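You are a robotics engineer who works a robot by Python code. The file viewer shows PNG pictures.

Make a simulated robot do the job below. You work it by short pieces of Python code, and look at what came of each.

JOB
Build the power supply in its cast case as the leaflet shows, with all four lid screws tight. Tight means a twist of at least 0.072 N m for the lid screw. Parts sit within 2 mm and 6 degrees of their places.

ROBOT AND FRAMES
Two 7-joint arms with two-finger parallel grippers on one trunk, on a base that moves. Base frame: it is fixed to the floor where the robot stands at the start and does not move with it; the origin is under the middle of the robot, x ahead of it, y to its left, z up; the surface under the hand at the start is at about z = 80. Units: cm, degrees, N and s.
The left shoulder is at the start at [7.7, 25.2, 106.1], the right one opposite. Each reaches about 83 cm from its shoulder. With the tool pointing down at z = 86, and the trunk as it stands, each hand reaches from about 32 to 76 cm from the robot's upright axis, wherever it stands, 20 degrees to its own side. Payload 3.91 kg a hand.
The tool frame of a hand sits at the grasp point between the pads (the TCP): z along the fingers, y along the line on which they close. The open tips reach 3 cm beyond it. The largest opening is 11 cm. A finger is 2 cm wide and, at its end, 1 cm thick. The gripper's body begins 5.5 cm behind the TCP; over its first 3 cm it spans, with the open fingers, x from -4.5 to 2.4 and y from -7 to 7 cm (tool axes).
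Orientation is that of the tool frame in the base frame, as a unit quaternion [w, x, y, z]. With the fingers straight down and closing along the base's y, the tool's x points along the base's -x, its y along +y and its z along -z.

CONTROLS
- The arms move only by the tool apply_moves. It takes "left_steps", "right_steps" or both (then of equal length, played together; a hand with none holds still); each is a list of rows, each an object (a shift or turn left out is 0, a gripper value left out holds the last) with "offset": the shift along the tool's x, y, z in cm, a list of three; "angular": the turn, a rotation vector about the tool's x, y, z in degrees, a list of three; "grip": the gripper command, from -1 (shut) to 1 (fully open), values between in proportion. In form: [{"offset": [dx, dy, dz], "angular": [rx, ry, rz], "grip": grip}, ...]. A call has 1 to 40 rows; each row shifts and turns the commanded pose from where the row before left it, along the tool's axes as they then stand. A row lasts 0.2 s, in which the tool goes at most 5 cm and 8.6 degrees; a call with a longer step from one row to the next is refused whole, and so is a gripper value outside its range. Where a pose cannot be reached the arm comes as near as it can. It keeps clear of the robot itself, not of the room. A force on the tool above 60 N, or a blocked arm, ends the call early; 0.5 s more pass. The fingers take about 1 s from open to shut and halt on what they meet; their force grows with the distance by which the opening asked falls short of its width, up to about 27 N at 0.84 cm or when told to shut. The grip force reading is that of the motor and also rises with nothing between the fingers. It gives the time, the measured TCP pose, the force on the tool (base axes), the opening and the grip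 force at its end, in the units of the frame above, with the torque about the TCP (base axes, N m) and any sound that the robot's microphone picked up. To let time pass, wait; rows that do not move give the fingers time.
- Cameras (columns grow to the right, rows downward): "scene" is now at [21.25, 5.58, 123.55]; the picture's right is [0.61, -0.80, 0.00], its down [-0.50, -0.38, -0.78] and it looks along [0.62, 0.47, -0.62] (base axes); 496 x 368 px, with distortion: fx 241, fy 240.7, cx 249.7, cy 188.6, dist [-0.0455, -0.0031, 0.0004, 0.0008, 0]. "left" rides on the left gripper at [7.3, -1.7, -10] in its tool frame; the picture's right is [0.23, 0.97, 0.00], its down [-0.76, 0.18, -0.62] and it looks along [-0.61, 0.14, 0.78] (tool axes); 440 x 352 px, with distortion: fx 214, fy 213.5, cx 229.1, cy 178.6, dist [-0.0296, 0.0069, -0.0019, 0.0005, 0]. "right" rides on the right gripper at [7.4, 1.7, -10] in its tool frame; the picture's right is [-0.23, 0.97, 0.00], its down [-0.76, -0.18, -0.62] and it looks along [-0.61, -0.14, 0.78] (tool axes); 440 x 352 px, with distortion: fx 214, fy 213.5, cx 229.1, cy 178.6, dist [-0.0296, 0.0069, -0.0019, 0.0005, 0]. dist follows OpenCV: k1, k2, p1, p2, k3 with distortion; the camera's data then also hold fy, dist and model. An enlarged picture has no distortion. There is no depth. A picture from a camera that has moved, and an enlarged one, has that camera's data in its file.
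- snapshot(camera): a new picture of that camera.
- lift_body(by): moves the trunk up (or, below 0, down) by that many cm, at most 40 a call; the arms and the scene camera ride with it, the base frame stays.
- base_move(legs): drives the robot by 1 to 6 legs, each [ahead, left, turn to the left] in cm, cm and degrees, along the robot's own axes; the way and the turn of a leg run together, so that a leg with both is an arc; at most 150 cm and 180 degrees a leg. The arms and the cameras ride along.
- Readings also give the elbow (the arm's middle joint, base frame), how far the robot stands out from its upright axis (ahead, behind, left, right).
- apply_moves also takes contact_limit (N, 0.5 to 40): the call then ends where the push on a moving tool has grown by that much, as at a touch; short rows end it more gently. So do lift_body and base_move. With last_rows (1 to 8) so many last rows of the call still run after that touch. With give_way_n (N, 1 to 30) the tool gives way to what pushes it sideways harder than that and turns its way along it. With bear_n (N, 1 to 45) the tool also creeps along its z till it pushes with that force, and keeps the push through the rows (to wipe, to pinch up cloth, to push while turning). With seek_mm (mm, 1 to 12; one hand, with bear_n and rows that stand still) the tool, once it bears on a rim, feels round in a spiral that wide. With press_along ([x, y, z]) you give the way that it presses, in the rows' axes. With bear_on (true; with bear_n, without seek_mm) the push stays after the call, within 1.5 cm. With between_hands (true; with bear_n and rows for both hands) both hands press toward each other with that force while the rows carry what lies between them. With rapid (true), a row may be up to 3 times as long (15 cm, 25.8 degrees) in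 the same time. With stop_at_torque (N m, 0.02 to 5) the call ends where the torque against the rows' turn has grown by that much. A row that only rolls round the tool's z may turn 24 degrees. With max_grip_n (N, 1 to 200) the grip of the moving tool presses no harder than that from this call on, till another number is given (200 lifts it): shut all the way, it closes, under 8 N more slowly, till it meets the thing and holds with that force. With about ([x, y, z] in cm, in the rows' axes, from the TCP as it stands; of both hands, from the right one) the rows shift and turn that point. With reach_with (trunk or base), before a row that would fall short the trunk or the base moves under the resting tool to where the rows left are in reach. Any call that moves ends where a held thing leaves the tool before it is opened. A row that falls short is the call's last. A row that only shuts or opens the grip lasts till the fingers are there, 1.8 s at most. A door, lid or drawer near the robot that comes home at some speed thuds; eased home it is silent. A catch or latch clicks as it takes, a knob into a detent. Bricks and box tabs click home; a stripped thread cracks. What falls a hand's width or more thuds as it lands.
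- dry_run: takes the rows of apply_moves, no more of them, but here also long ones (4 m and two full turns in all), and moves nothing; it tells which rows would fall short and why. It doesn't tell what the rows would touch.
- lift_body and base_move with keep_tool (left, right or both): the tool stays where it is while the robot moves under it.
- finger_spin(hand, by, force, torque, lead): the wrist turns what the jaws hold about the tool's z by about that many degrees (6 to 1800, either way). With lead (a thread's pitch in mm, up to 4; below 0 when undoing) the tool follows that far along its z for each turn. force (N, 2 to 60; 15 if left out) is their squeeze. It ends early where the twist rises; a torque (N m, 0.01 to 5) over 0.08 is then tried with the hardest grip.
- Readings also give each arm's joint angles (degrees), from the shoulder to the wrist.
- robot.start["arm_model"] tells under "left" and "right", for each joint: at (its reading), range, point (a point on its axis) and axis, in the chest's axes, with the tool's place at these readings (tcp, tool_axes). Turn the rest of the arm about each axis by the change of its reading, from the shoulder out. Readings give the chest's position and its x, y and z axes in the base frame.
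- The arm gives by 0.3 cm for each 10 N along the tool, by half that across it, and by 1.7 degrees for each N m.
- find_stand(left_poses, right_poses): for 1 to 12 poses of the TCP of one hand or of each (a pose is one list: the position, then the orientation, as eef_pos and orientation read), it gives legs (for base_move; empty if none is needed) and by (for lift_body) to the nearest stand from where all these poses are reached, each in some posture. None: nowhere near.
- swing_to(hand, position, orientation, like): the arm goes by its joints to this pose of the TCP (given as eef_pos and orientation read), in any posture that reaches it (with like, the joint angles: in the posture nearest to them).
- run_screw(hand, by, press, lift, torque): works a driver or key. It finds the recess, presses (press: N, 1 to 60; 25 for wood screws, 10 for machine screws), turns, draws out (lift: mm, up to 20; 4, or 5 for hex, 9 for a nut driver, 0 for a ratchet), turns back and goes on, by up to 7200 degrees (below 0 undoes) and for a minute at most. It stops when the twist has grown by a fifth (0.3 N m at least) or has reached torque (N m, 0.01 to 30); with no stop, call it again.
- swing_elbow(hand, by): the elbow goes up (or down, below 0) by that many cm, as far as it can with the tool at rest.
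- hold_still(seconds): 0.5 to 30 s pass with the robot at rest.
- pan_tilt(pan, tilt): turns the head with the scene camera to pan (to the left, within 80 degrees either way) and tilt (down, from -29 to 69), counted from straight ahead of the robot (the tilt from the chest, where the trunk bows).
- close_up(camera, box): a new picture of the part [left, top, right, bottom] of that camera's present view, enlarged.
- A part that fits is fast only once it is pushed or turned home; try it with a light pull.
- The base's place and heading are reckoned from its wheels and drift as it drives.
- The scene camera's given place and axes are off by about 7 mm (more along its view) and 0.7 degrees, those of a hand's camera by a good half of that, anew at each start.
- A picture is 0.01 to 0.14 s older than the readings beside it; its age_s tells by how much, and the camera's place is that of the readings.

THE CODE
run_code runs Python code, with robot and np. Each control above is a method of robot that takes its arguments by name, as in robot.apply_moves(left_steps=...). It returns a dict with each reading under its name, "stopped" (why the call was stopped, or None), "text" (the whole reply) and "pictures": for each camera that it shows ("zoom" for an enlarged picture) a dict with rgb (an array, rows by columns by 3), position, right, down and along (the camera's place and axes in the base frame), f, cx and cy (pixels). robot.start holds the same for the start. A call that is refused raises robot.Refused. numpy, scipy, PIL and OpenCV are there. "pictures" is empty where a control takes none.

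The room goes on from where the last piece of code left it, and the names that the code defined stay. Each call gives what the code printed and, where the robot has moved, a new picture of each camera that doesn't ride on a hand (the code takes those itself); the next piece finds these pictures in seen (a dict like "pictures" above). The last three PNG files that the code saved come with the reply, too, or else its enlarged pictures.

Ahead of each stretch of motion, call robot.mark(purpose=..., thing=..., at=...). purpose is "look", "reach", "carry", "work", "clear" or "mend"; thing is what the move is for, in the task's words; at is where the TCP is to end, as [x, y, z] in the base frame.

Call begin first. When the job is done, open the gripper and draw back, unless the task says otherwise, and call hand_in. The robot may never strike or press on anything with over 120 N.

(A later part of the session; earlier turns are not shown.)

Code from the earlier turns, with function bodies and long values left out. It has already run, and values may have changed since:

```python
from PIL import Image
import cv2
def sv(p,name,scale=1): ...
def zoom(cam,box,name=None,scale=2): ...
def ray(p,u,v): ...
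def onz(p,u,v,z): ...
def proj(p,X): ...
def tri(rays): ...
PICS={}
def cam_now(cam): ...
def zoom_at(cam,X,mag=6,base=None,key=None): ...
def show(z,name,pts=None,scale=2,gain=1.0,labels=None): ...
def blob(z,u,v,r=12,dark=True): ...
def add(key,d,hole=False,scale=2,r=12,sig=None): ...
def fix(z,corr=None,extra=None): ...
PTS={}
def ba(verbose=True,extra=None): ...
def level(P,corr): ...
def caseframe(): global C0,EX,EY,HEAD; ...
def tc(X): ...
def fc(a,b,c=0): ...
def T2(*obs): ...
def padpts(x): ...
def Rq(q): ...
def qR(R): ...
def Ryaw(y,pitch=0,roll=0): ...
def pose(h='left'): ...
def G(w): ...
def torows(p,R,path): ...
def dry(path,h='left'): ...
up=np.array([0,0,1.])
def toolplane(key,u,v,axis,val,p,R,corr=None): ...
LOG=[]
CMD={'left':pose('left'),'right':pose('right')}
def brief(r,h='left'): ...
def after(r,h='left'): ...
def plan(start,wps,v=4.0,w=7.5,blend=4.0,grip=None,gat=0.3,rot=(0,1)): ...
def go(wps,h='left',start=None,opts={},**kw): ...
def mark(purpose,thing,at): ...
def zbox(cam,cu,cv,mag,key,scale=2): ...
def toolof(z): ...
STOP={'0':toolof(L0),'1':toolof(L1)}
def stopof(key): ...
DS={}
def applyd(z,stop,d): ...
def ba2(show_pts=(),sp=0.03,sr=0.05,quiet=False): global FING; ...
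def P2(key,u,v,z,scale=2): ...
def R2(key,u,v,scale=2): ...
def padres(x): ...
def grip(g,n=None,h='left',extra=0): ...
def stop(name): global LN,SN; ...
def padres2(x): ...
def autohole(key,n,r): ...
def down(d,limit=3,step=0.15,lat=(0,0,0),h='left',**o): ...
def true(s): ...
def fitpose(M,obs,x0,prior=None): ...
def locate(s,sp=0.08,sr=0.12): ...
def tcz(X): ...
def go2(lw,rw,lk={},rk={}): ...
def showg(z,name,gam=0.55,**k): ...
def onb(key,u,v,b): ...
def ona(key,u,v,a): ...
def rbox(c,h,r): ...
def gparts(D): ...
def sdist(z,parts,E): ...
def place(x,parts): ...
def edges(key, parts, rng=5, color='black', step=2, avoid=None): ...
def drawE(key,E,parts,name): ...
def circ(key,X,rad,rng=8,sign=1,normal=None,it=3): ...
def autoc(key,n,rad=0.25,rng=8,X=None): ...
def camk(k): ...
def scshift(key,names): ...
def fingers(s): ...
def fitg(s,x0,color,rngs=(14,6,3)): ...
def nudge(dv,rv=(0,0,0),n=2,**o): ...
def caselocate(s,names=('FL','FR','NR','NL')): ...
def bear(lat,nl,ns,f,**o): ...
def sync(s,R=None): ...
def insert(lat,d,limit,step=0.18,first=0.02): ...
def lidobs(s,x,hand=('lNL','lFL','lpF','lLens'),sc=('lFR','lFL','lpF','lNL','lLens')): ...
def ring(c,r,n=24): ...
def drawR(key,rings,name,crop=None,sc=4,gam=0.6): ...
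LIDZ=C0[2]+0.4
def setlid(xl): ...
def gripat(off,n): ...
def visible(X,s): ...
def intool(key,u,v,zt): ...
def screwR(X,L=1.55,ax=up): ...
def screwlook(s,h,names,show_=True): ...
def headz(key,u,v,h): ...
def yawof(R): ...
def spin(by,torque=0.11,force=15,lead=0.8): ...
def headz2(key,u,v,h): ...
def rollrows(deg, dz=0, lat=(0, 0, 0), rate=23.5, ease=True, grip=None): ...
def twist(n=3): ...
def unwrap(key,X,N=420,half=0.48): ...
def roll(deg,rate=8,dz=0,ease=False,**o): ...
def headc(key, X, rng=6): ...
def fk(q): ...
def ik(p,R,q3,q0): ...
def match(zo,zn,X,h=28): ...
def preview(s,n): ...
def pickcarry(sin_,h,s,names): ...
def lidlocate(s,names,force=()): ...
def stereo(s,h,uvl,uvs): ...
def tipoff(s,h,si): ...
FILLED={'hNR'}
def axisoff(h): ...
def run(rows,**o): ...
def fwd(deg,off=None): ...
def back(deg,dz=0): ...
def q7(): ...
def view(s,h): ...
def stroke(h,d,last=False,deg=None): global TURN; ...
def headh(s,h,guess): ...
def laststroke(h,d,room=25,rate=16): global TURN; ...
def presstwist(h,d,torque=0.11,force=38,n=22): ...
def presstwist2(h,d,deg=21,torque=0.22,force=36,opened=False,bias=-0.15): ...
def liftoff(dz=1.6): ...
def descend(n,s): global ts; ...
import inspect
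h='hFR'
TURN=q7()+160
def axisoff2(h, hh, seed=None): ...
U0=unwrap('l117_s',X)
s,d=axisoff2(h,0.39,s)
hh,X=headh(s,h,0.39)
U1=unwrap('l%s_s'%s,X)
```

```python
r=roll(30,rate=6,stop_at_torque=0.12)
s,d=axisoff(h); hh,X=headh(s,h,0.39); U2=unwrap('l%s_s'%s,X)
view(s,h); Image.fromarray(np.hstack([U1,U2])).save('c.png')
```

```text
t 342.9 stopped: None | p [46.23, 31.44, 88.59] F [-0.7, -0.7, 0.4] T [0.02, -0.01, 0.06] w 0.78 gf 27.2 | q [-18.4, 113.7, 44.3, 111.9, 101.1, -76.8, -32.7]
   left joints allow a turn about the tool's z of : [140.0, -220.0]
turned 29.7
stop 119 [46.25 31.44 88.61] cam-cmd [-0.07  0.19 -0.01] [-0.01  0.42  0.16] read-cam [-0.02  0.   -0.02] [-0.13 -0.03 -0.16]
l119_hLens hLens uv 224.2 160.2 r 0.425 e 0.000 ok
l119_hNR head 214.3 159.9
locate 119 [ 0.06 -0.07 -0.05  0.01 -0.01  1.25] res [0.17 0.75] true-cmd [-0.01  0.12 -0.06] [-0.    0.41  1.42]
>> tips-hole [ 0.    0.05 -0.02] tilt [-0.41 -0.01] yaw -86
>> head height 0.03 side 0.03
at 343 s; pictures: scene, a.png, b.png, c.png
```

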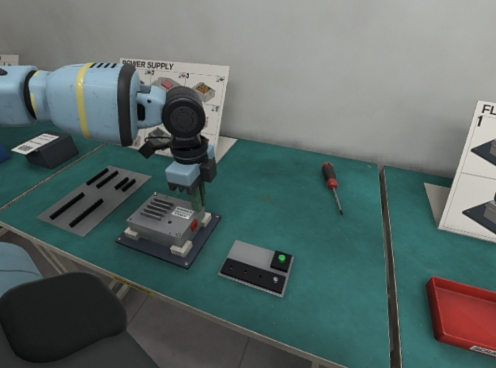

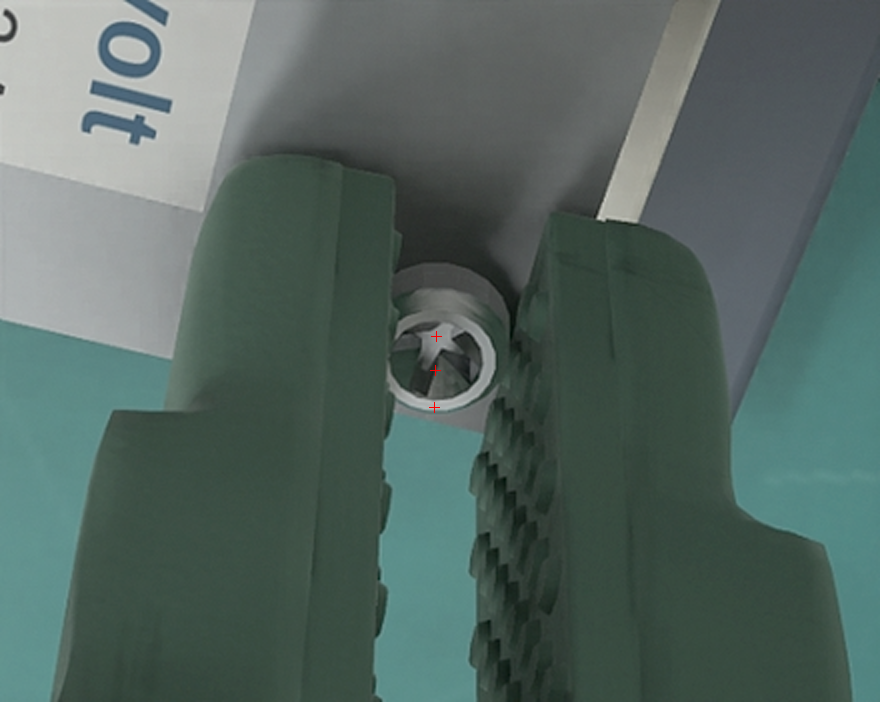

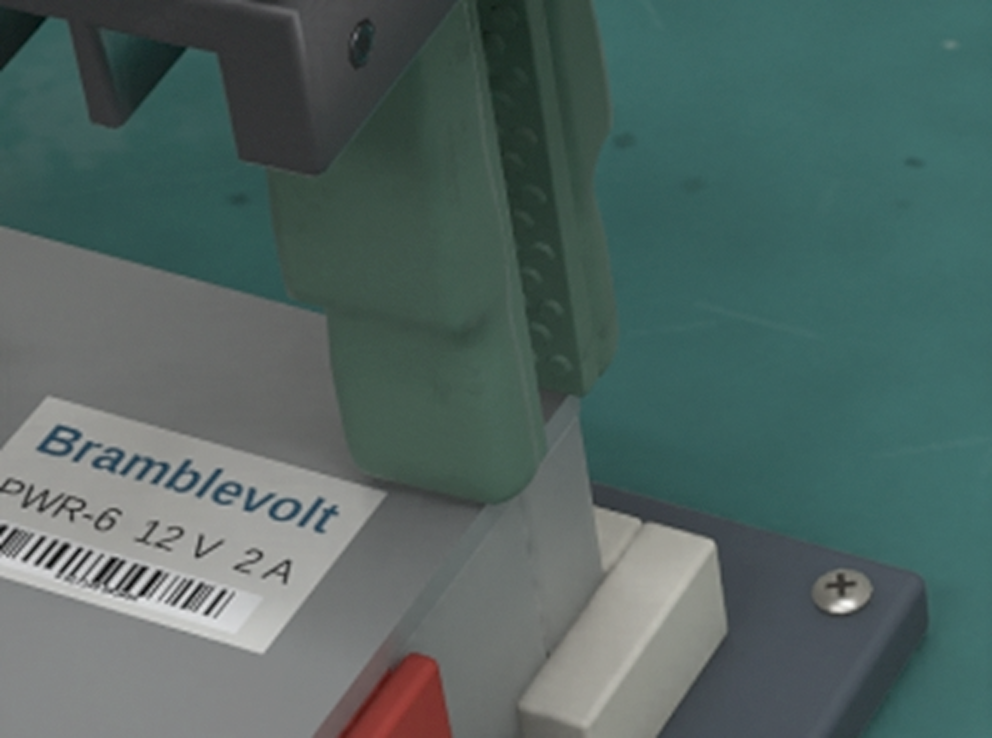

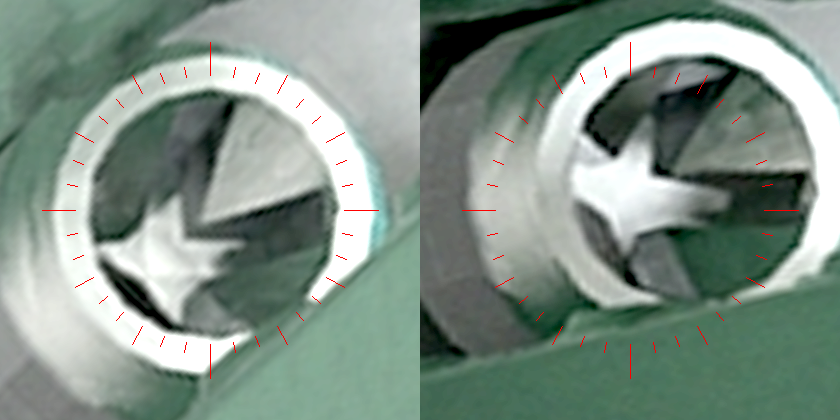

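```python
def headat(s,u,v,z=0.39):
    k='l%s_s'%s; X=onz(camk(k),(u+.5)/2-.5,(v+.5)/2-.5,LIDZ+z); return headc(k,X,1)
X=headat('119',441,358); U2=unwrap('l119_s',X)
d[2]=0.05
r=presstwist(h,d)
print(r['text'][:900])
stop('54'); zoom_at('scene',PTS[h]+up*0.7,10,fix(SN),'s54_s'); DS['54']=DS['119'].copy(); zoom_at('left',PTS[h]+up*0.4,6,fix(LN),'l54_s'); view('54',h); Image.fromarray(np.hstack([U1,U2])).save('c.png')
```

```text
t 343.8 stopped: None | p [46.33, 31.43, 89.18] F [0.9, 0.0, -0.8] T [0.01, -0.03, 0.0] w 0.0 gf 20.8 | q [-17.8, 113.9, 44.6, 111.6, 101.7, -77.5, -33.0]
   left joints allow a turn about the tool's z of : [140.0, -220.0]
t 348.8 stopped: stopped in row 17 (left hand): the torque grew by the amount asked; the commanded pose is now the measured one | p [46.63, 31.22, 89.08] F [2.5, 0.8, 5.8] T [0.03, -0.02, 0.02] w 0.0 gf 20.9 | q [-18.0, 114.0, 44.4, 111.8, 100.7, -76.4, -62.7]
   left joints allow a turn about the tool's z of : [110.0, -250.0]
   stopped in row 17 (left hand) : the torque grew by the amount asked; the commanded pose is now the measured one
>> turned 30.2
t: 348.8
left_eef_pos: [46.63, 31.22, 89.08]
left_orientation: [0.004, 0.773, 0.634, 0.005]
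left_ft_force: [2.5, 0.8, 5.8]
left_torque: [0.03, -0.02, 0.02]
left_width: 0.0
left_finger_force: 20.9
left_joint angles: [-18.0, 114.0, 44.4, 111.8, 100.7, -76.4, -62.7]
left_elbow: [21.16, 47.64, 114.22]
right_eef_pos: [35.67, -29.15, 108.37]
right_orientation: [0.001, 0.002, 1.0, 0.0]
right_ft_force: [-0.9, -0.3, -0.5]
right_torque: [-0.03, -0.01, 0.0]
right_width: 11.0
right_finger_force: 0.1
right_joint angles: [147.1, 52.1, -75.6, 124.1, -56.9, 108.0, -100.6]
right_elbow: [27.66, -56.8, 116.54]
left joints allow a turn about the tool's z of: [110.0, -250.0]
trunk travel left (down, up): [-32.5, 19.0]
robot x, y, heading: [0.13, -7.03, -0.2]
stands out: [52.5, 31.2, 62.5, 56.7]
chest position: [5.92, -7.1, 107.23]
chest axes: [[0.8455, -0.0023, -0.534], [0.0029, 1.0, 0.0003], [0.5339, -0.001
stop 54 [46.65 31.34 89.02] cam-cmd [ 0.02  0.12 -0.06] [ 0.04 -0.01  0.31] read-cam [-0.02 -0.12  0.06] [-0.04  0.01 -0.31]
at 349 s; pictures: scene, a.png, b.png, c.png
```

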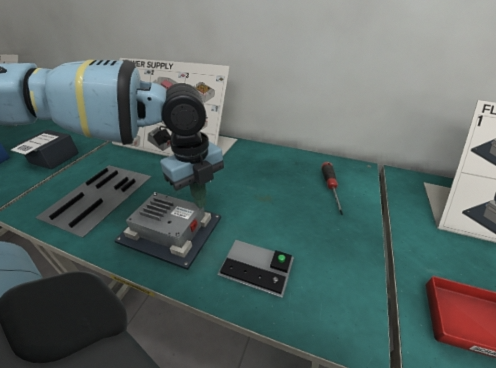

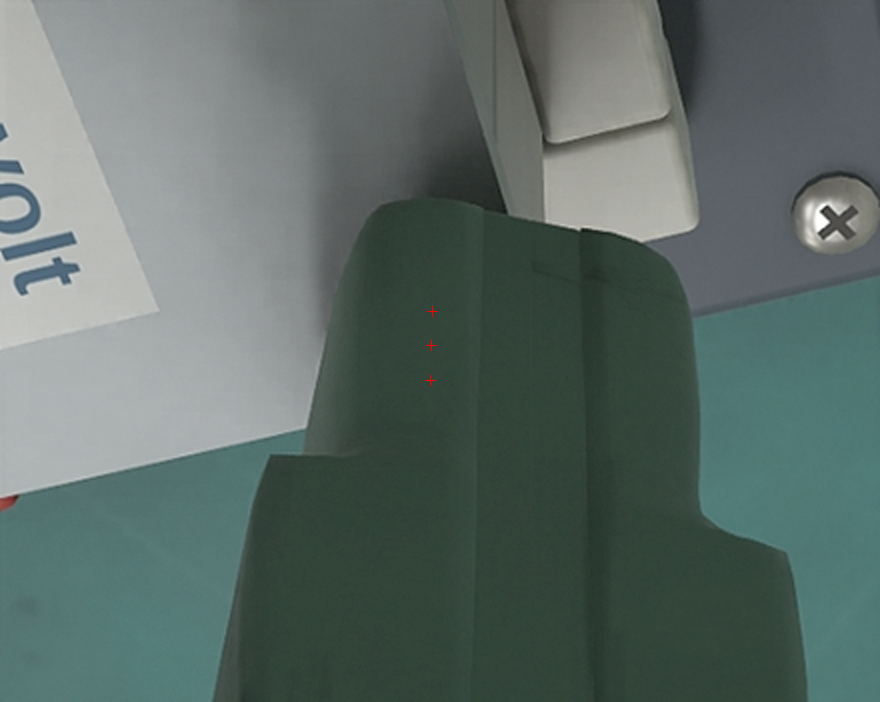

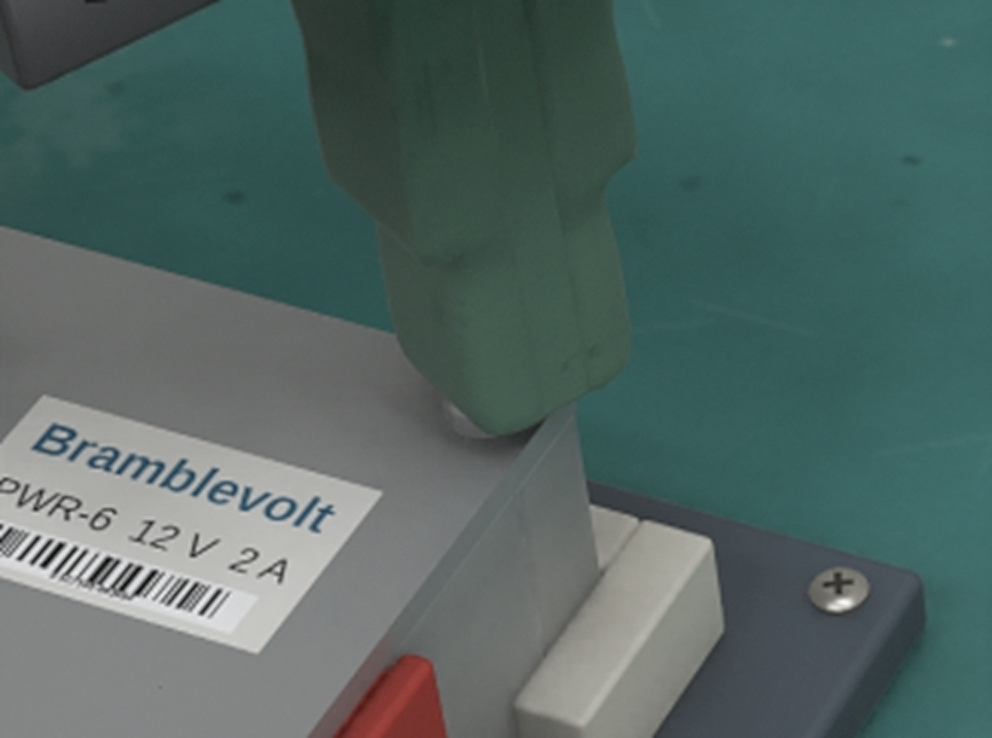

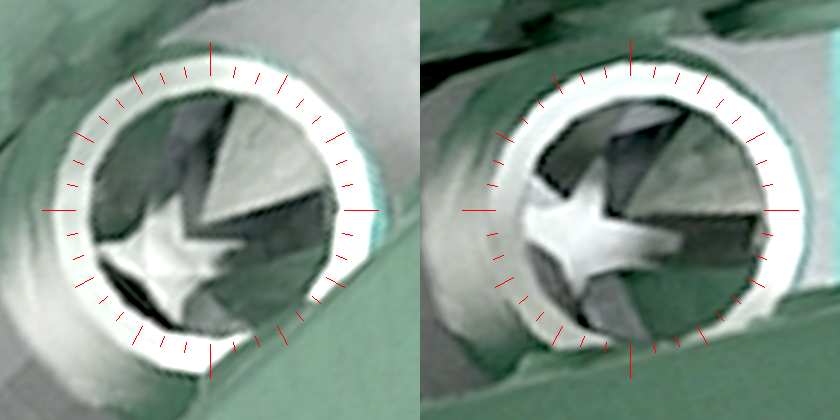

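```python
mark('clear','lid screw',CMD['left'][0]+up*1.5)
liftoff(1.5)
s,d=axisoff(h); k='l%s_s'%s; zoom_at('left',PTS[h]+up*0.39,6,fix(LN),k); hh,X=headh(s,h,0.39); U3=unwrap(k,X)
view(s,h); Image.fromarray(np.hstack([U2,U3])).save('c.png')
```

```text
t 350.0 stopped: None | p [46.58, 31.34, 90.29] F [-0.1, 0.1, -0.3] T [0.02, -0.03, 0.01] w 1.68 gf 0.0 | q [-16.3, 113.8, 44.9, 111.7, 102.0, -78.2, -63.1]
   left joints allow a turn about the tool's z of : [110.0, -250.0]
stop 120 [46.67 31.43 90.32] cam-cmd [0.09 0.09 0.03] [0.1  0.05 0.2 ] read-cam [-0.09 -0.09 -0.03] [-0.1  -0.05 -0.2 ]
l120_hLens hLens uv 217.4 166.0 r 0.422 e 0.000 ok
l120_hNR head 213.9 166.8
locate 120 [ 0.04 -0.09 -0.01  0.01 -0.    0.65] res [0.12 0.52] true-cmd [0.14 0.   0.02] [0.11 0.04 0.85]
>> tips-hole [ 0.38 -0.09  1.73] tilt [0.6  0.05] yaw -117
>> head height 0.34 side 0.02
at 350 s; pictures: scene, a.png, b.png, c.png
```

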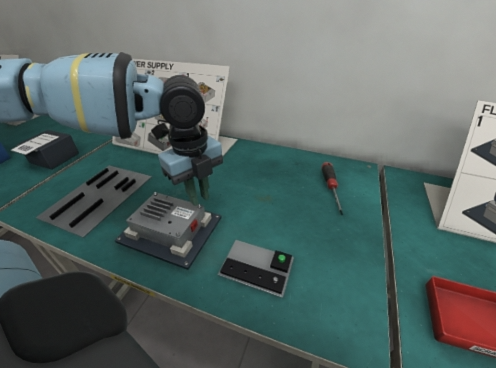

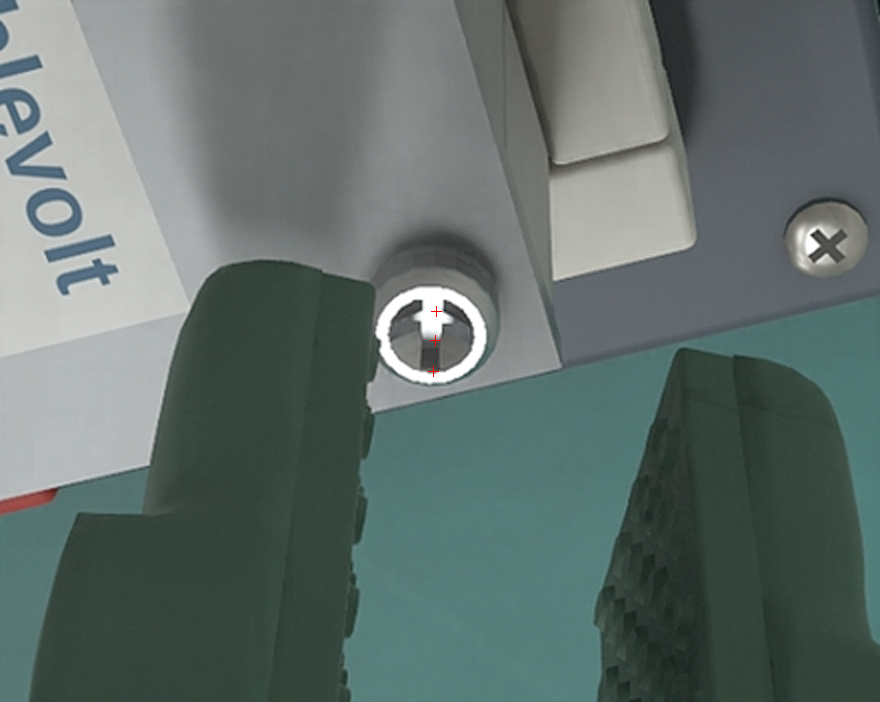

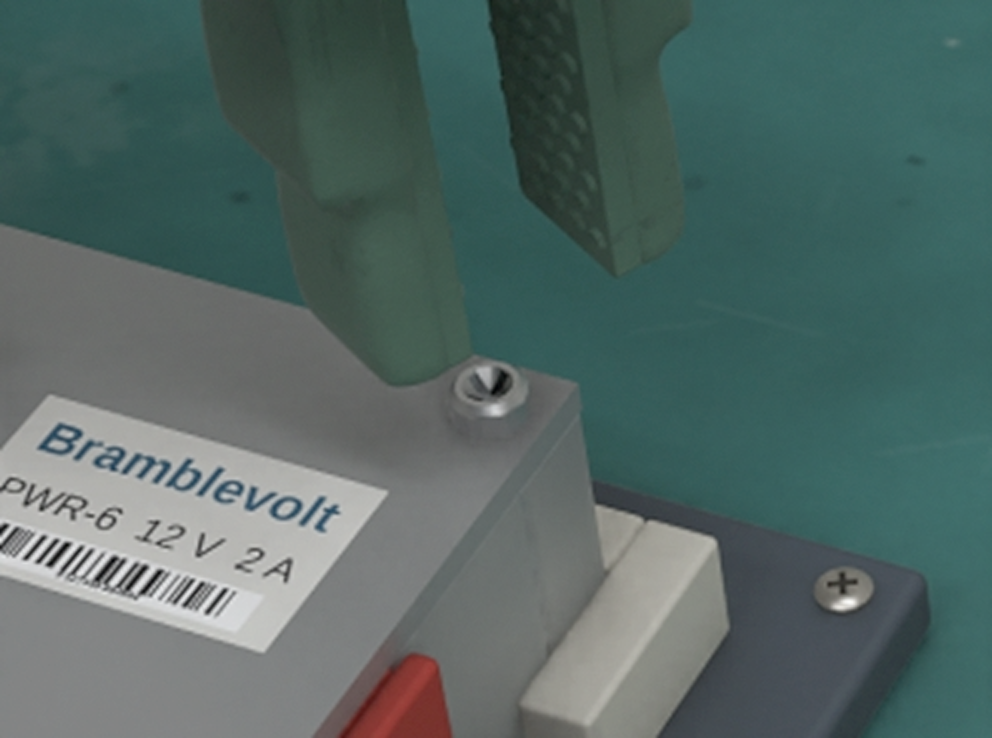

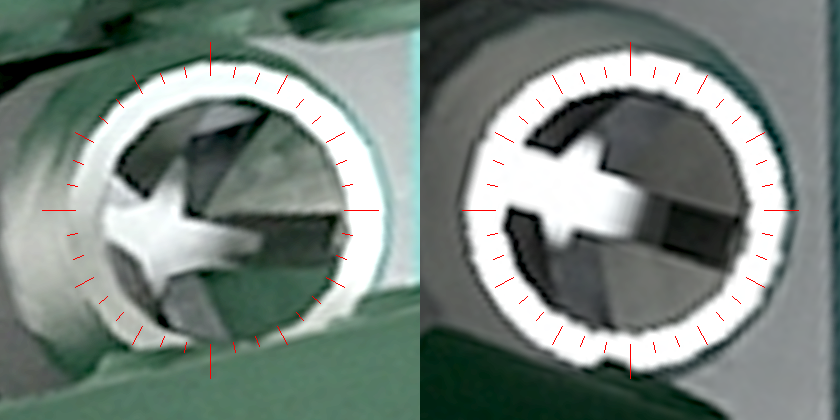

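```python
FILLED.add('hFR')
for i,r in enumerate(LOG):
    if r['t']>150 and r['t']<280:
        print(i,r['t'],(r['stopped'] or '')[11:52],r['left_eef_pos'],'F',r['left_ft_force'],'T',r['left_torque'],'w',r['left_width'],'q7',r['left_joint angles'][6],{k:v for k,v in r.items() if 'mean' in k and 'left' in k or 'roll' in k})
print([k for k in PICS if k.endswith('_s')])
```

```text
48 170.4  [37.87, 29.04, 88.92] F [0.3, -0.2, -0.4] T [0.0, 0.02, 0.0] w 3.55 q7 -134.2 {'left_mean force': [-0.16, -0.05, -1.23], 'fingers rolled': 1512.0}
49 172.8  [38.06, 28.94, 88.57] F [-0.5, 0.4, 1.9] T [-0.03, 0.01, 0.03] w 1.54 q7 42.7 {}
50 173.4  [37.99, 28.93, 88.79] F [0.1, 1.1, -0.4] T [-0.01, 0.03, -0.02] w 0.73 q7 42.4 {}
51 181.1  [38.03, 28.93, 88.8] F [-2.9, 0.1, -0.6] T [0.0, 0.07, 0.07] w 0.76 q7 -153.5 {}
52 184.3  [38.04, 28.88, 88.8] F [-0.2, 1.4, 0.7] T [0.03, 0.02, 0.02] w 0.72 q7 -168.3 {}
53 186.2  [38.02, 28.94, 88.66] F [0.8, 0.5, 0.8] T [0.02, -0.01, 0.0] w 1.35 q7 -99.1 {}
54 186.9  [38.16, 28.99, 88.71] F [-0.3, -1.7, 0.5] T [-0.05, 0.0, 0.05] w 0.76 q7 -99.4 {}
55 196.7  [38.02, 28.95, 88.78] F [0.1, -0.1, -0.4] T [0.04, 0.0, 0.01] w 3.43 q7 -97.7 {'left_mean force': [0.05, 0.1, -0.43], 'fingers rolled': 60.0}
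56 197.9  [37.97, 29.04, 88.67] F [0.2, -0.3, 0.2] T [-0.02, -0.01, 0.01] w 0.75 q7 -97.6 {}
57 199.3  [37.93, 28.99, 88.69] F [-1.2, -3.4, 0.0] T [-0.1, 0.02, 0.07] w 0.78 q7 -157.1 {}
58 201.8  [38.01, 29.03, 88.7] F [0.6, -1.3, -0.2] T [-0.03, -0.01, 0.02] w 0.77 q7 -48.2 {}
59 202.7 row 3 (left hand): the torque grew by the [38.03, 29.04, 88.7] F [-0.4, 0.5, 0.5] T [-0.01, 0.0, -0.07] w 0.79 q7 -56.3 {}
60 203.7  [38.02, 29.01, 88.71] F [0.4, 0.1, 0.6] T [0.0, -0.03, 0.05] w 0.8 q7 -70.2 {}
61 205.8  [37.87, 28.98, 88.67] F [-1.5, -1.6, 0.0] T [-0.07, 0.05, 0.04] w 0.75 q7 -101.6 {}
62 207.3  [38.05, 28.93, 89.21] F [0.5, 0.1, 0.9] T [0.02, 0.0, 0.0] w 0.01 q7 -102.0 {}
63 209.2 row 8 (left hand): the torque grew by the [38.27, 28.98, 89.06] F [1.8, 1.7, 3.2] T [0.07, -0.04, -0.01] w 0.01 q7 -103.2 {}
64 209.9  [37.92, 29.04, 89.13] F [0.4, 0.4, 0.3] T [-0.01, -0.01, 0.0] w 1.88 q7 -103.4 {}
65 211.3  [37.83, 28.95, 91.63] F [0.5, -0.6, -0.5] T [0.02, 0.03, -0.02] w 1.88 q7 -89.6 {}
66 212.4  [37.82, 21.58, 91.71] F [0.0, -0.3, 0.2] T [0.05, -0.02, -0.02] w 1.88 q7 -89.6 {}
67 214.3  [41.66, 15.18, 85.89] F [0.9, 0.1, -0.4] T [-0.01, 0.01, 0.04] w 1.88 q7 -48.3 {}
68 215.4  [41.89, 14.93, 84.51] F [1.4, 0.7, -0.7] T [-0.03, -0.02, 0.0] w 1.88 q7 -47.5 {}
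69 216.0  [41.89, 14.93, 84.53] F [1.3, -0.2, 0.8] T [0.01, 0.02, 0.01] w 0.8 q7 -47.5 {'left_mean force': [-0.04, 0.14, -0.11]}
70 218.8  [42.92, 42.54, 90.71] F [0.9, -0.8, 0.9] T [0.01, -0.02, -0.01] w 0.8 q7 -97.0 {}
71 219.7  [42.73, 42.95, 90.2] F [0.9, -1.3, 0.7] T [-0.01, -0.01, 0.03] w 0.8 q7 -97.7 {}
72 221.9 row 9 (left hand): the force on the tool  [42.81, 43.0, 89.01] F [0.8, -0.8, 1.7] T [0.0, -0.03, 0.0] w 0.8 q7 -97.6 {}
73 223.1  [42.81, 43.02, 89.0] F [1.3, -2.2, -1.8] T [-0.03, -0.06, 0.02] w 0.8 q7 -160.2 {}
74 227.1  [42.77, 43.0, 89.06] F [-0.1, 0.5, -1.1] T [-0.03, 0.04, 0.03] w 1.38 q7 155.3 {}
75 231.1  [42.72, 43.05, 88.99] F [-0.9, 0.0, 3.5] T [0.03, -0.02, 0.02] w 0.8 q7 -160.1 {}
76 234.9  [42.72, 42.91, 88.78] F [-0.3, 0.3, 0.6] T [0.03, -0.01, 0.02] w 1.39 q7 157.9 {}
77 238.8  [42.7, 42.85, 88.76] F [0.0, 0.6, 2.0] T [-0.01, 0.02, -0.02] w 0.79 q7 -159.9 {}
78 242.9  [42.76, 43.01, 88.62] F [-0.2, 0.6, -0.1] T [0.06, 0.0, 0.0] w 1.42 q7 158.1 {}
79 247.2  [42.81, 42.97, 88.74] F [-3.1, -2.1, 2.3] T [-0.03, 0.06, -0.04] w 0.8 q7 -160.6 {}
80 251.0  [42.95, 42.93, 88.66] F [-0.1, 0.4, -0.2] T [-0.01, -0.01, 0.0] w 1.4 q7 158.7 {}
81 254.9  [42.92, 42.93, 88.69] F [0.2, -0.7, 2.5] T [-0.02, 0.0, 0.0] w 0.81 q7 -160.2 {}
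82 258.5  [42.96, 42.93, 88.67] F [0.4, 0.6, -0.1] T [0.0, -0.01, -0.01] w 1.41 q7 158.2 {}
83 262.5  [42.94, 42.93, 88.63] F [-0.1, 0.0, -1.0] T [0.01, 0.0, 0.02] w 0.8 q7 -160.1 {}
84 266.7  [42.91, 42.98, 88.65] F [0.5, -0.1, -0.6] T [0.02, 0.02, 0.0] w 1.39 q7 157.9 {}
85 267.4  [42.84, 42.91, 88.71] F [-0.6, -0.1, -0.6] T [0.0, 0.02, 0.03] w 0.74 q7 158.0 {}
86 270.3 row 13 (left hand): the torque grew by th [42.8, 42.95, 88.71] F [-0.5, -0.3, 1.0] T [0.04, 0.03, -0.03] w 0.73 q7 1.0 {}
87 271.6  [42.87, 43.11, 89.19] F [-0.3, 0.3, -0.4] T [0.01, 0.03, -0.01] w 0.0 q7 0.8 {}
88 273.6 row 8 (left hand): the torque grew by the [43.14, 42.96, 88.92] F [1.6, 1.3, 4.8] T [0.01, -0.02, -0.02] w 0.0 q7 -1.3 {}
89 274.6  [43.11, 42.96, 89.78] F [0.0, -0.2, 0.7] T [0.0, 0.01, 0.01] w 1.69 q7 -1.6 {}
90 275.7  [42.56, 42.75, 89.12] F [0.8, -0.9, -0.1] T [-0.02, 0.0, -0.02] w 0.01 q7 -1.1 {}
91 279.1  [42.47, 42.75, 88.93] F [-3.9, 3.1, 35.4] T [0.15, 0.08, 0.09] w 0.01 q7 -21.7 {}
['l28_s', 'l29_s', 's29_s', 'l30_s', 's30_s', 'l31_s', 's31_s', 'l32_s', 's32_s', 'l33_s', 's33_s', 'l34_s', 's34_s', 'l35_s', 's35_s', 'l36_s', 's36_s', 'l37_s', 's37_s', 'l38_s', 's38_s', 'l39_s', 's39_s', 'l40_s', 's40_s', 'l41_s', 's41_s', 'l42_s', 's42_s', 'l43_s', 's43_s', 'l44_s', 's44_s', 'l46_s', 'l47_s', 'l48_s', 's48_s', 'l49_s', 'l50_s', 's50_s', 'l101_s', 's101_s', 'l102_s', 's102_s', 'l103_s', 's103_s', 'l104_s', 's104_s', 'l105_s', 's105_s', 'l106_s', 's106_s', 'l107_s', 's107_s', 'l108_s', 's108_s', 'l109_s', 's109_s', 'l110_s', 's110_s', 'l51_s', 'l52_s', 'l53_s', 's53_s', 'l111_s', 's111_s', 'l112_s', 's112_s', 'l113_s', 's113_s', 'l114_s', 's114_s', 'l115_s', 's115_s', 'l116_s', 's116_s', 'l117_s', 's117_s', 'l118_s', 's118_s', 'l119_s', 's119_s', 's54_s', 'l54_s', 'l120_s', 's120_s']
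at 350 s; pictures: none, as the robot has not moved
```

```python
def tile(keys):
    ims=[]
    for k in keys:
        z=PICS[k]; im=(255*(z['rgb']/255.)**0.75).astype(np.uint8).copy(); cv2.putText(im,k,(5,18),0,0.6,(255,255,0),1); ims.append(im)
    while len(ims)%3: ims.append(ims[0]*0)
    return np.vstack([np.hstack(ims[i:i+3]) for i in range(0,len(ims),3)])
Image.fromarray(tile(['l29_s','l30_s','l31_s','l32_s','l33_s','l34_s','l43_s','l44_s','l120_hNR'])).save('a.png')
Image.fromarray(tile(['l48_s','l50_s','l101_s','l107_s','l108_s','l109_s','l110_s','l111_s','l112_s'])).save('b.png')
for i,r in enumerate(LOG[36:49]): print(36+i,r['t'],(r['stopped'] or '')[11:52],r['left_eef_pos'],'F',r['left_ft_force'],'w',r['left_width'],'q7',r['left_joint angles'][6])
print({s:round(yawof(STOP[s][1])-HEAD,1) for s in ['29','30','31','32','33','34','43','44','48','50','101','107','108','109','110','111','112']})
```

```text
36 72.2  [29.87, 59.11, 85.2] F [-0.1, 0.5, 0.2] w 6.44 q7 -72.0
37 73.2  [29.87, 59.11, 85.2] F [0.6, 0.4, 0.6] w 5.05 q7 -72.0
38 78.8  [40.21, 36.5, 91.37] F [-0.7, 0.5, -1.2] w 5.05 q7 153.8
39 79.9  [40.25, 36.63, 89.46] F [-0.4, -0.3, -2.1] w 5.05 q7 154.2
40 82.5 row 10 (left hand): the force on the tool [40.26, 36.64, 88.91] F [-1.8, -0.1, 0.5] w 5.05 q7 154.1
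41 83.1  [40.25, 36.64, 88.91] F [-0.5, 1.0, -0.6] w 5.96 q7 154.1
42 85.6  [41.11, 18.02, 86.3] F [0.0, 0.9, 0.2] w 1.93 q7 137.7
43 86.6  [41.19, 18.06, 84.48] F [-0.1, -0.1, -0.6] w 1.93 q7 138.2
44 87.3  [41.26, 17.88, 84.6] F [0.5, -0.1, 0.4] w 0.78 q7 138.2
45 89.3  [38.07, 29.0, 90.79] F [0.4, -0.2, -0.3] w 0.78 q7 121.9
46 92.4 row 13 (left hand): the force on the tool [38.1, 28.97, 89.1] F [-0.4, 0.5, 0.8] w 0.78 q7 122.4
47 103.8  [38.07, 28.95, 89.11] F [1.2, -0.8, 0.8] w 1.49 q7 -59.7
48 170.4  [37.87, 29.04, 88.92] F [0.3, -0.2, -0.4] w 3.55 q7 -134.2
{'29': np.float64(42.2), '30': np.float64(42.1), '31': np.float64(42.3), '32': np.float64(-138.1), '33': np.float64(148.0), '34': np.float64(-31.7), '43': np.float64(-181.5), '44': np.float64(-181.4), '48': np.float64(-134.9), '50': np.float64(-135.0), '101': np.float64(117.9), '107': np.float64(-36.4), '108': np.float64(-38.7), '109': np.float64(-59.9), '110': np.float64(-99.9), '111': np.float64(-134.7), '112': np.float64(100.3)}
at 350 s; pictures: a.png, b.png
```

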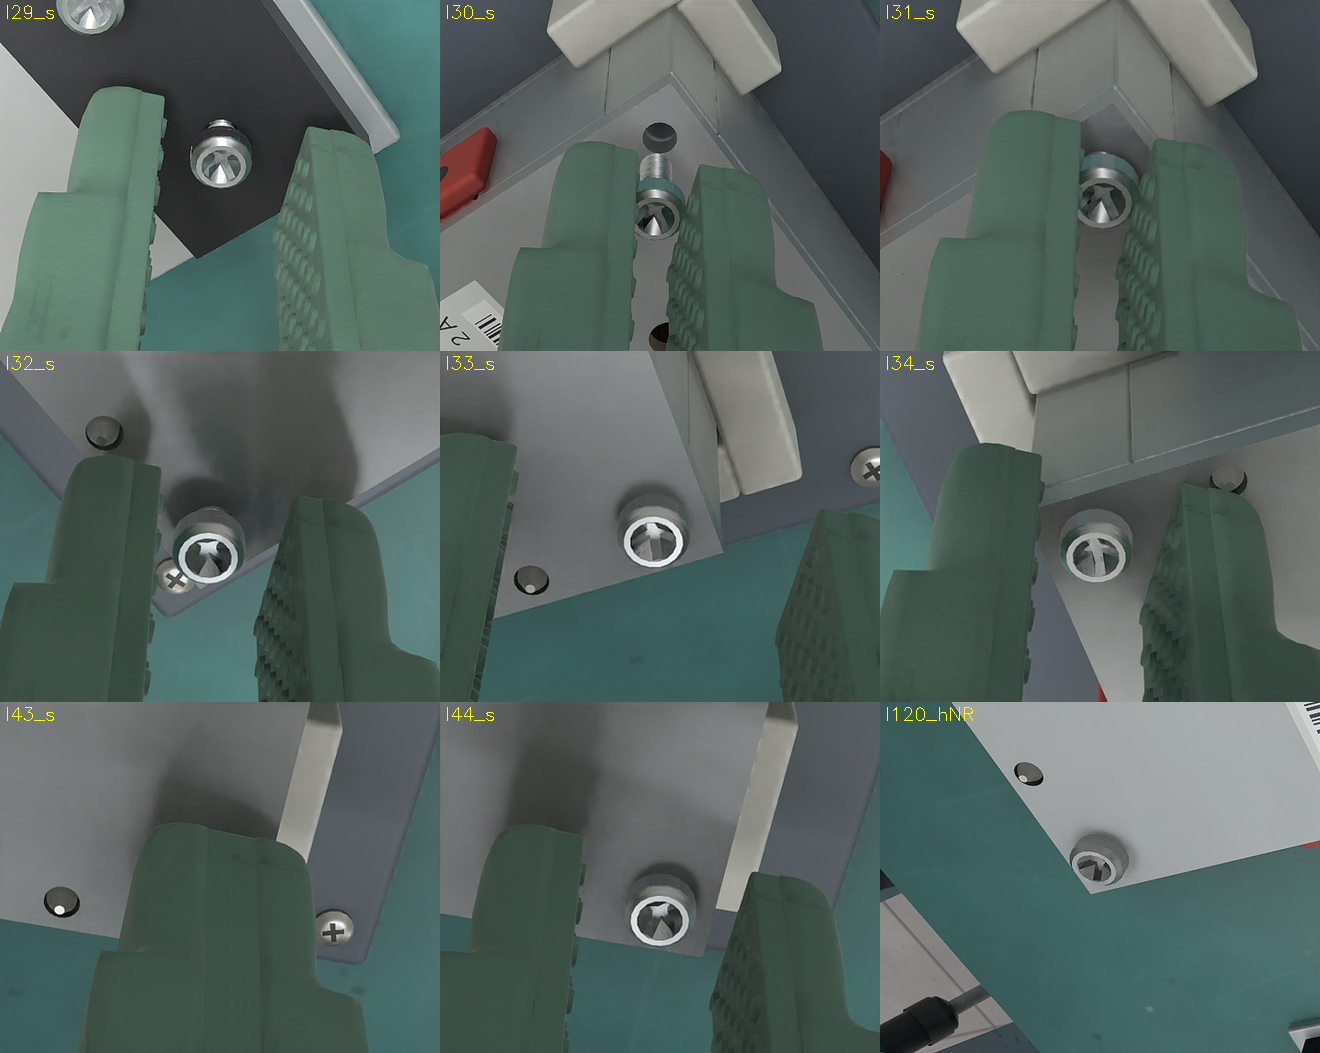

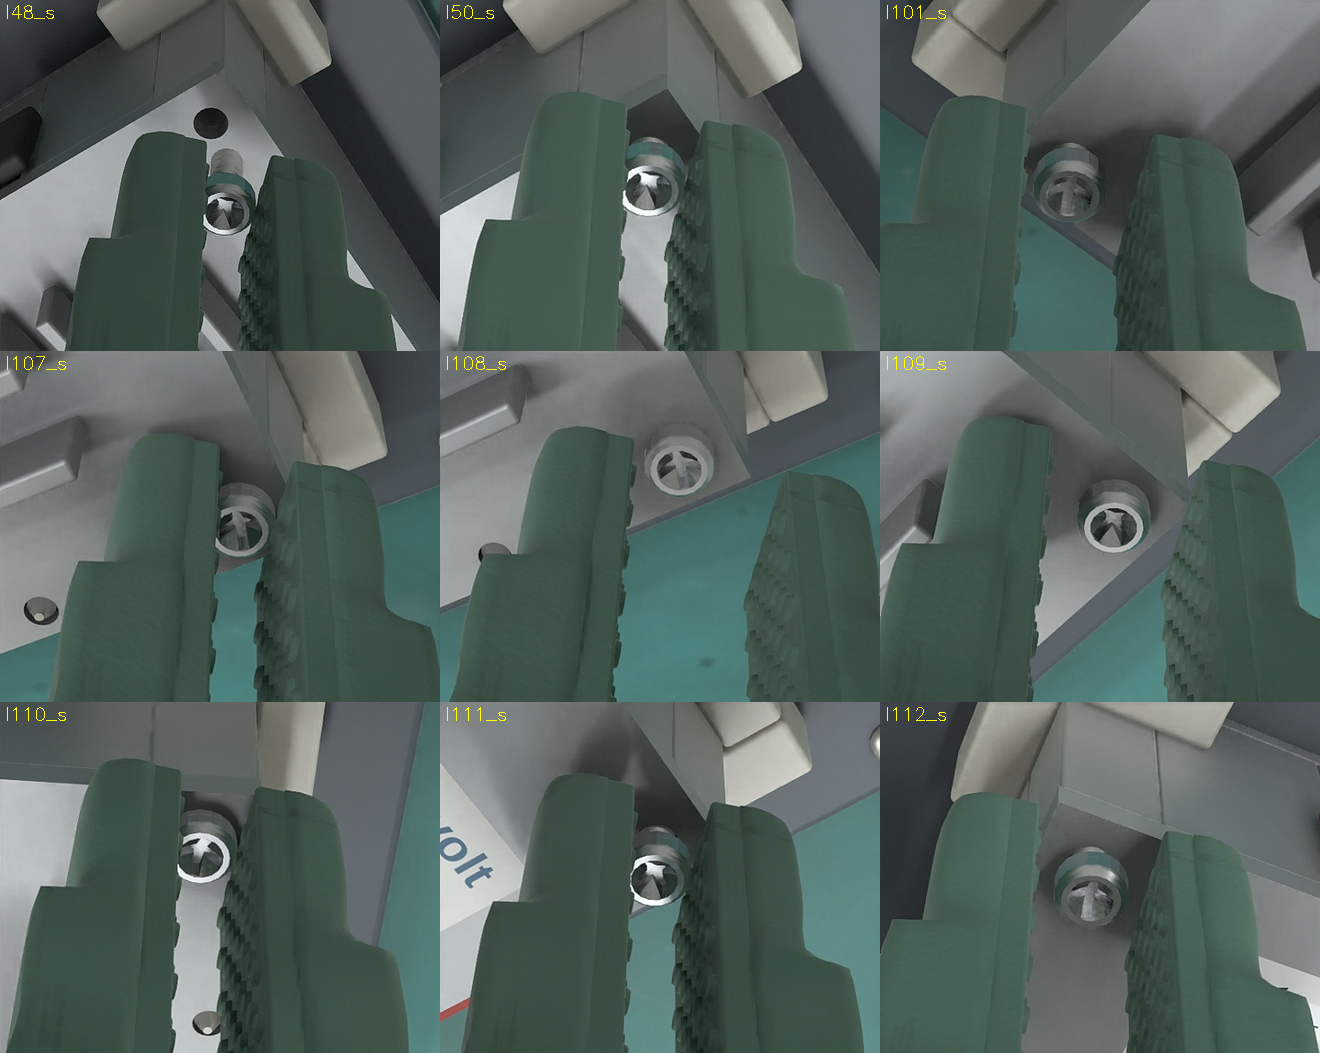

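```python
def uw(s,u,v,z):
    k='l%s_s'%s; X=onz(camk(k),u,v,LIDZ+z); X=headc(k,X,1); im=unwrap(k,X); cv2.putText(im,s,(5,18),0,0.6,(255,255,0),1); return im
top=np.hstack([uw('31',1103-880,203,0.8),uw('50',650-440,191,0.8),uw('111',657-440,881-702,0.8)])
bot=np.hstack([uw('44',659-440,921-702,0.39),uw('109',1113-880,527-351,0.39),uw('120',216,167,0.39)])
Image.fromarray(np.vstack([top,bot])).save('a.png')
```

```text
at 350 s; pictures: a.png
```

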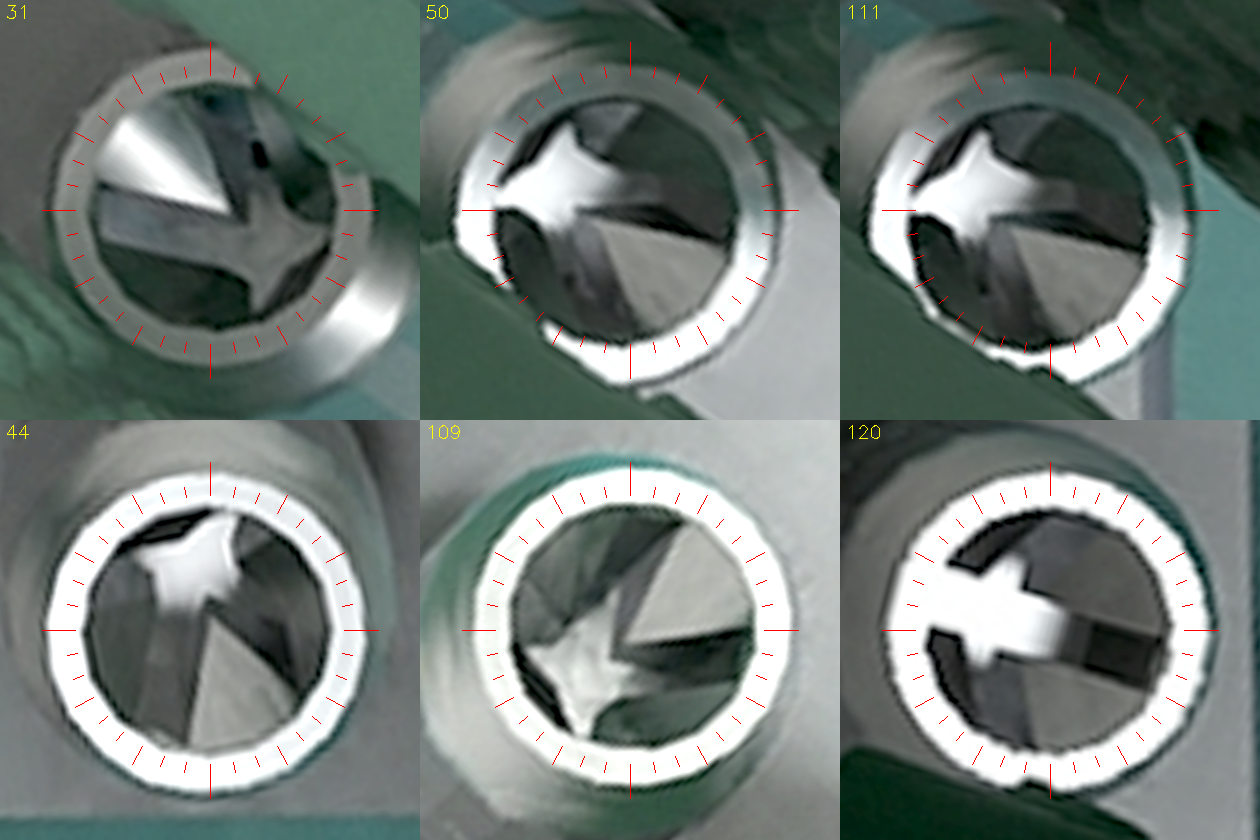

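```python
n='s4'; Rs=Ryaw(HEAD-22.5); p0=CMD['left'][0]
ts=PTS[n]+up*2.63-Rs@[-0.1,0,0]; pre=ts+up*1.2
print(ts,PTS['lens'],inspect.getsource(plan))
path=plan(CMD['left'],[(p0+up*1.0-EY*2,None),(pre+up*5.5,None),(pre,Rs)],blend=1.8,rot=(0.0,0.95),grip=G(1.9),gat=0.3)
rows=torows(*CMD['left'],path); print(len(rows)); print(robot.dry_run(left_steps=rows)['text'])
for q in path: print(q[0],round(yawof(q[1])-HEAD))
```

```text
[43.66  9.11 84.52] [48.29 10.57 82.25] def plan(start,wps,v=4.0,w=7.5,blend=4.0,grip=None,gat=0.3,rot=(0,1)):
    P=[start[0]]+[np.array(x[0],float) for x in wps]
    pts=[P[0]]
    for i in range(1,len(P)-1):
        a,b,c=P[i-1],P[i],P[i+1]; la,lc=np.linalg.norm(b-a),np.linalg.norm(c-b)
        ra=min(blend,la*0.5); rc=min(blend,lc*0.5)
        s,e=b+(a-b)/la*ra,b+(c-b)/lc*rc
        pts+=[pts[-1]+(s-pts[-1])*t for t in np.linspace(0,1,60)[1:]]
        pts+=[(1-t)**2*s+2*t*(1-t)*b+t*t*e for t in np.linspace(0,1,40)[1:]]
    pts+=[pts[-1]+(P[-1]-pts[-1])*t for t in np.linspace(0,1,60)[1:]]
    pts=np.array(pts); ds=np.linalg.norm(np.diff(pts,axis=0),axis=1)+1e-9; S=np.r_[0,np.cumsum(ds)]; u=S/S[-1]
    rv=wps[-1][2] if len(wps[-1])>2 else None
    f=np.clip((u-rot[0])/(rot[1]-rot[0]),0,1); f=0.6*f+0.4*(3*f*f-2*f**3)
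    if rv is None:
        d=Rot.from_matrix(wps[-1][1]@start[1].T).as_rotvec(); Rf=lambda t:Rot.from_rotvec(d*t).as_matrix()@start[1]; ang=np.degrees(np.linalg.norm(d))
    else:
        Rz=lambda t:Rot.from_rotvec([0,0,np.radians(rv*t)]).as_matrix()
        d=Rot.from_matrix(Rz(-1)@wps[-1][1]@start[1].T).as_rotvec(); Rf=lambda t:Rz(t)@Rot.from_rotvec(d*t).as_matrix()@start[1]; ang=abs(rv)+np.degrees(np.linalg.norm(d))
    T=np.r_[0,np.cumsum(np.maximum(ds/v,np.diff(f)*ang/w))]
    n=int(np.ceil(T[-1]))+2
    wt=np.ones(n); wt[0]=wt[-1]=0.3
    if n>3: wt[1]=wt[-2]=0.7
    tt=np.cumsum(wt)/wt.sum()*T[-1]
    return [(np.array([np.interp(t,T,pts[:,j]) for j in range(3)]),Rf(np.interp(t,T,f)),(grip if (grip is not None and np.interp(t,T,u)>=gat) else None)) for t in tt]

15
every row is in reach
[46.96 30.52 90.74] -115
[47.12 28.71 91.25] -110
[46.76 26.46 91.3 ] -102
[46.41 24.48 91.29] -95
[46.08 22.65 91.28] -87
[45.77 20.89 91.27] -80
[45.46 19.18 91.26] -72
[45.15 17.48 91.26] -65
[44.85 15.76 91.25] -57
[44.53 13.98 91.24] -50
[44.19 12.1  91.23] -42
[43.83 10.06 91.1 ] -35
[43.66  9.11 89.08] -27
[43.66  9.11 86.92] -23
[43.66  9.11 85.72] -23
at 350 s; pictures: scene
```

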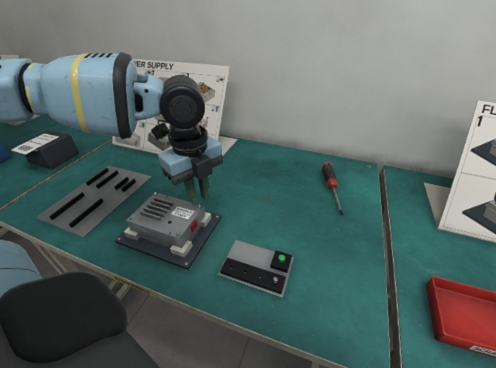

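```python
mark('reach','lid screw',ts)
go([(p0+up*0.8-EY*4-EX*1.5,None),(pre+up*3.5,None),(pre,Rs)],blend=3,rot=(0.0,0.95),grip=G(1.9),gat=0.3)
preview('55',n)
z=zoom_at('left',PTS['lens']-up*0.4,5,fix(LN),'l55_lens'); showg(fix(z),'c.png',0.8,pts=[PTS['lens']])
```

```text
t 353.5 stopped: None | p [43.12, 9.08, 85.98] F [-1.2, -0.3, 0.2] T [0.01, 0.01, 0.01] w 1.98 gf 0.0 | q [-35.5, 141.8, 61.5, 121.1, 98.5, -69.2, 70.4]
   left joints allow a turn about the tool's z of : [240.0, -100.0]
15 rows; read-aim [-0.54 -0.03  0.26] [ 0.13  0.34 -0.76]
stop 55 [43.2   9.24 85.91] cam-cmd [-0.46  0.13  0.19] [ 0.04  0.31 -0.7 ] read-cam [-0.08 -0.16  0.07] [ 0.09  0.03 -0.06]
at 353 s; pictures: scene, a.png, b.png, c.png
```

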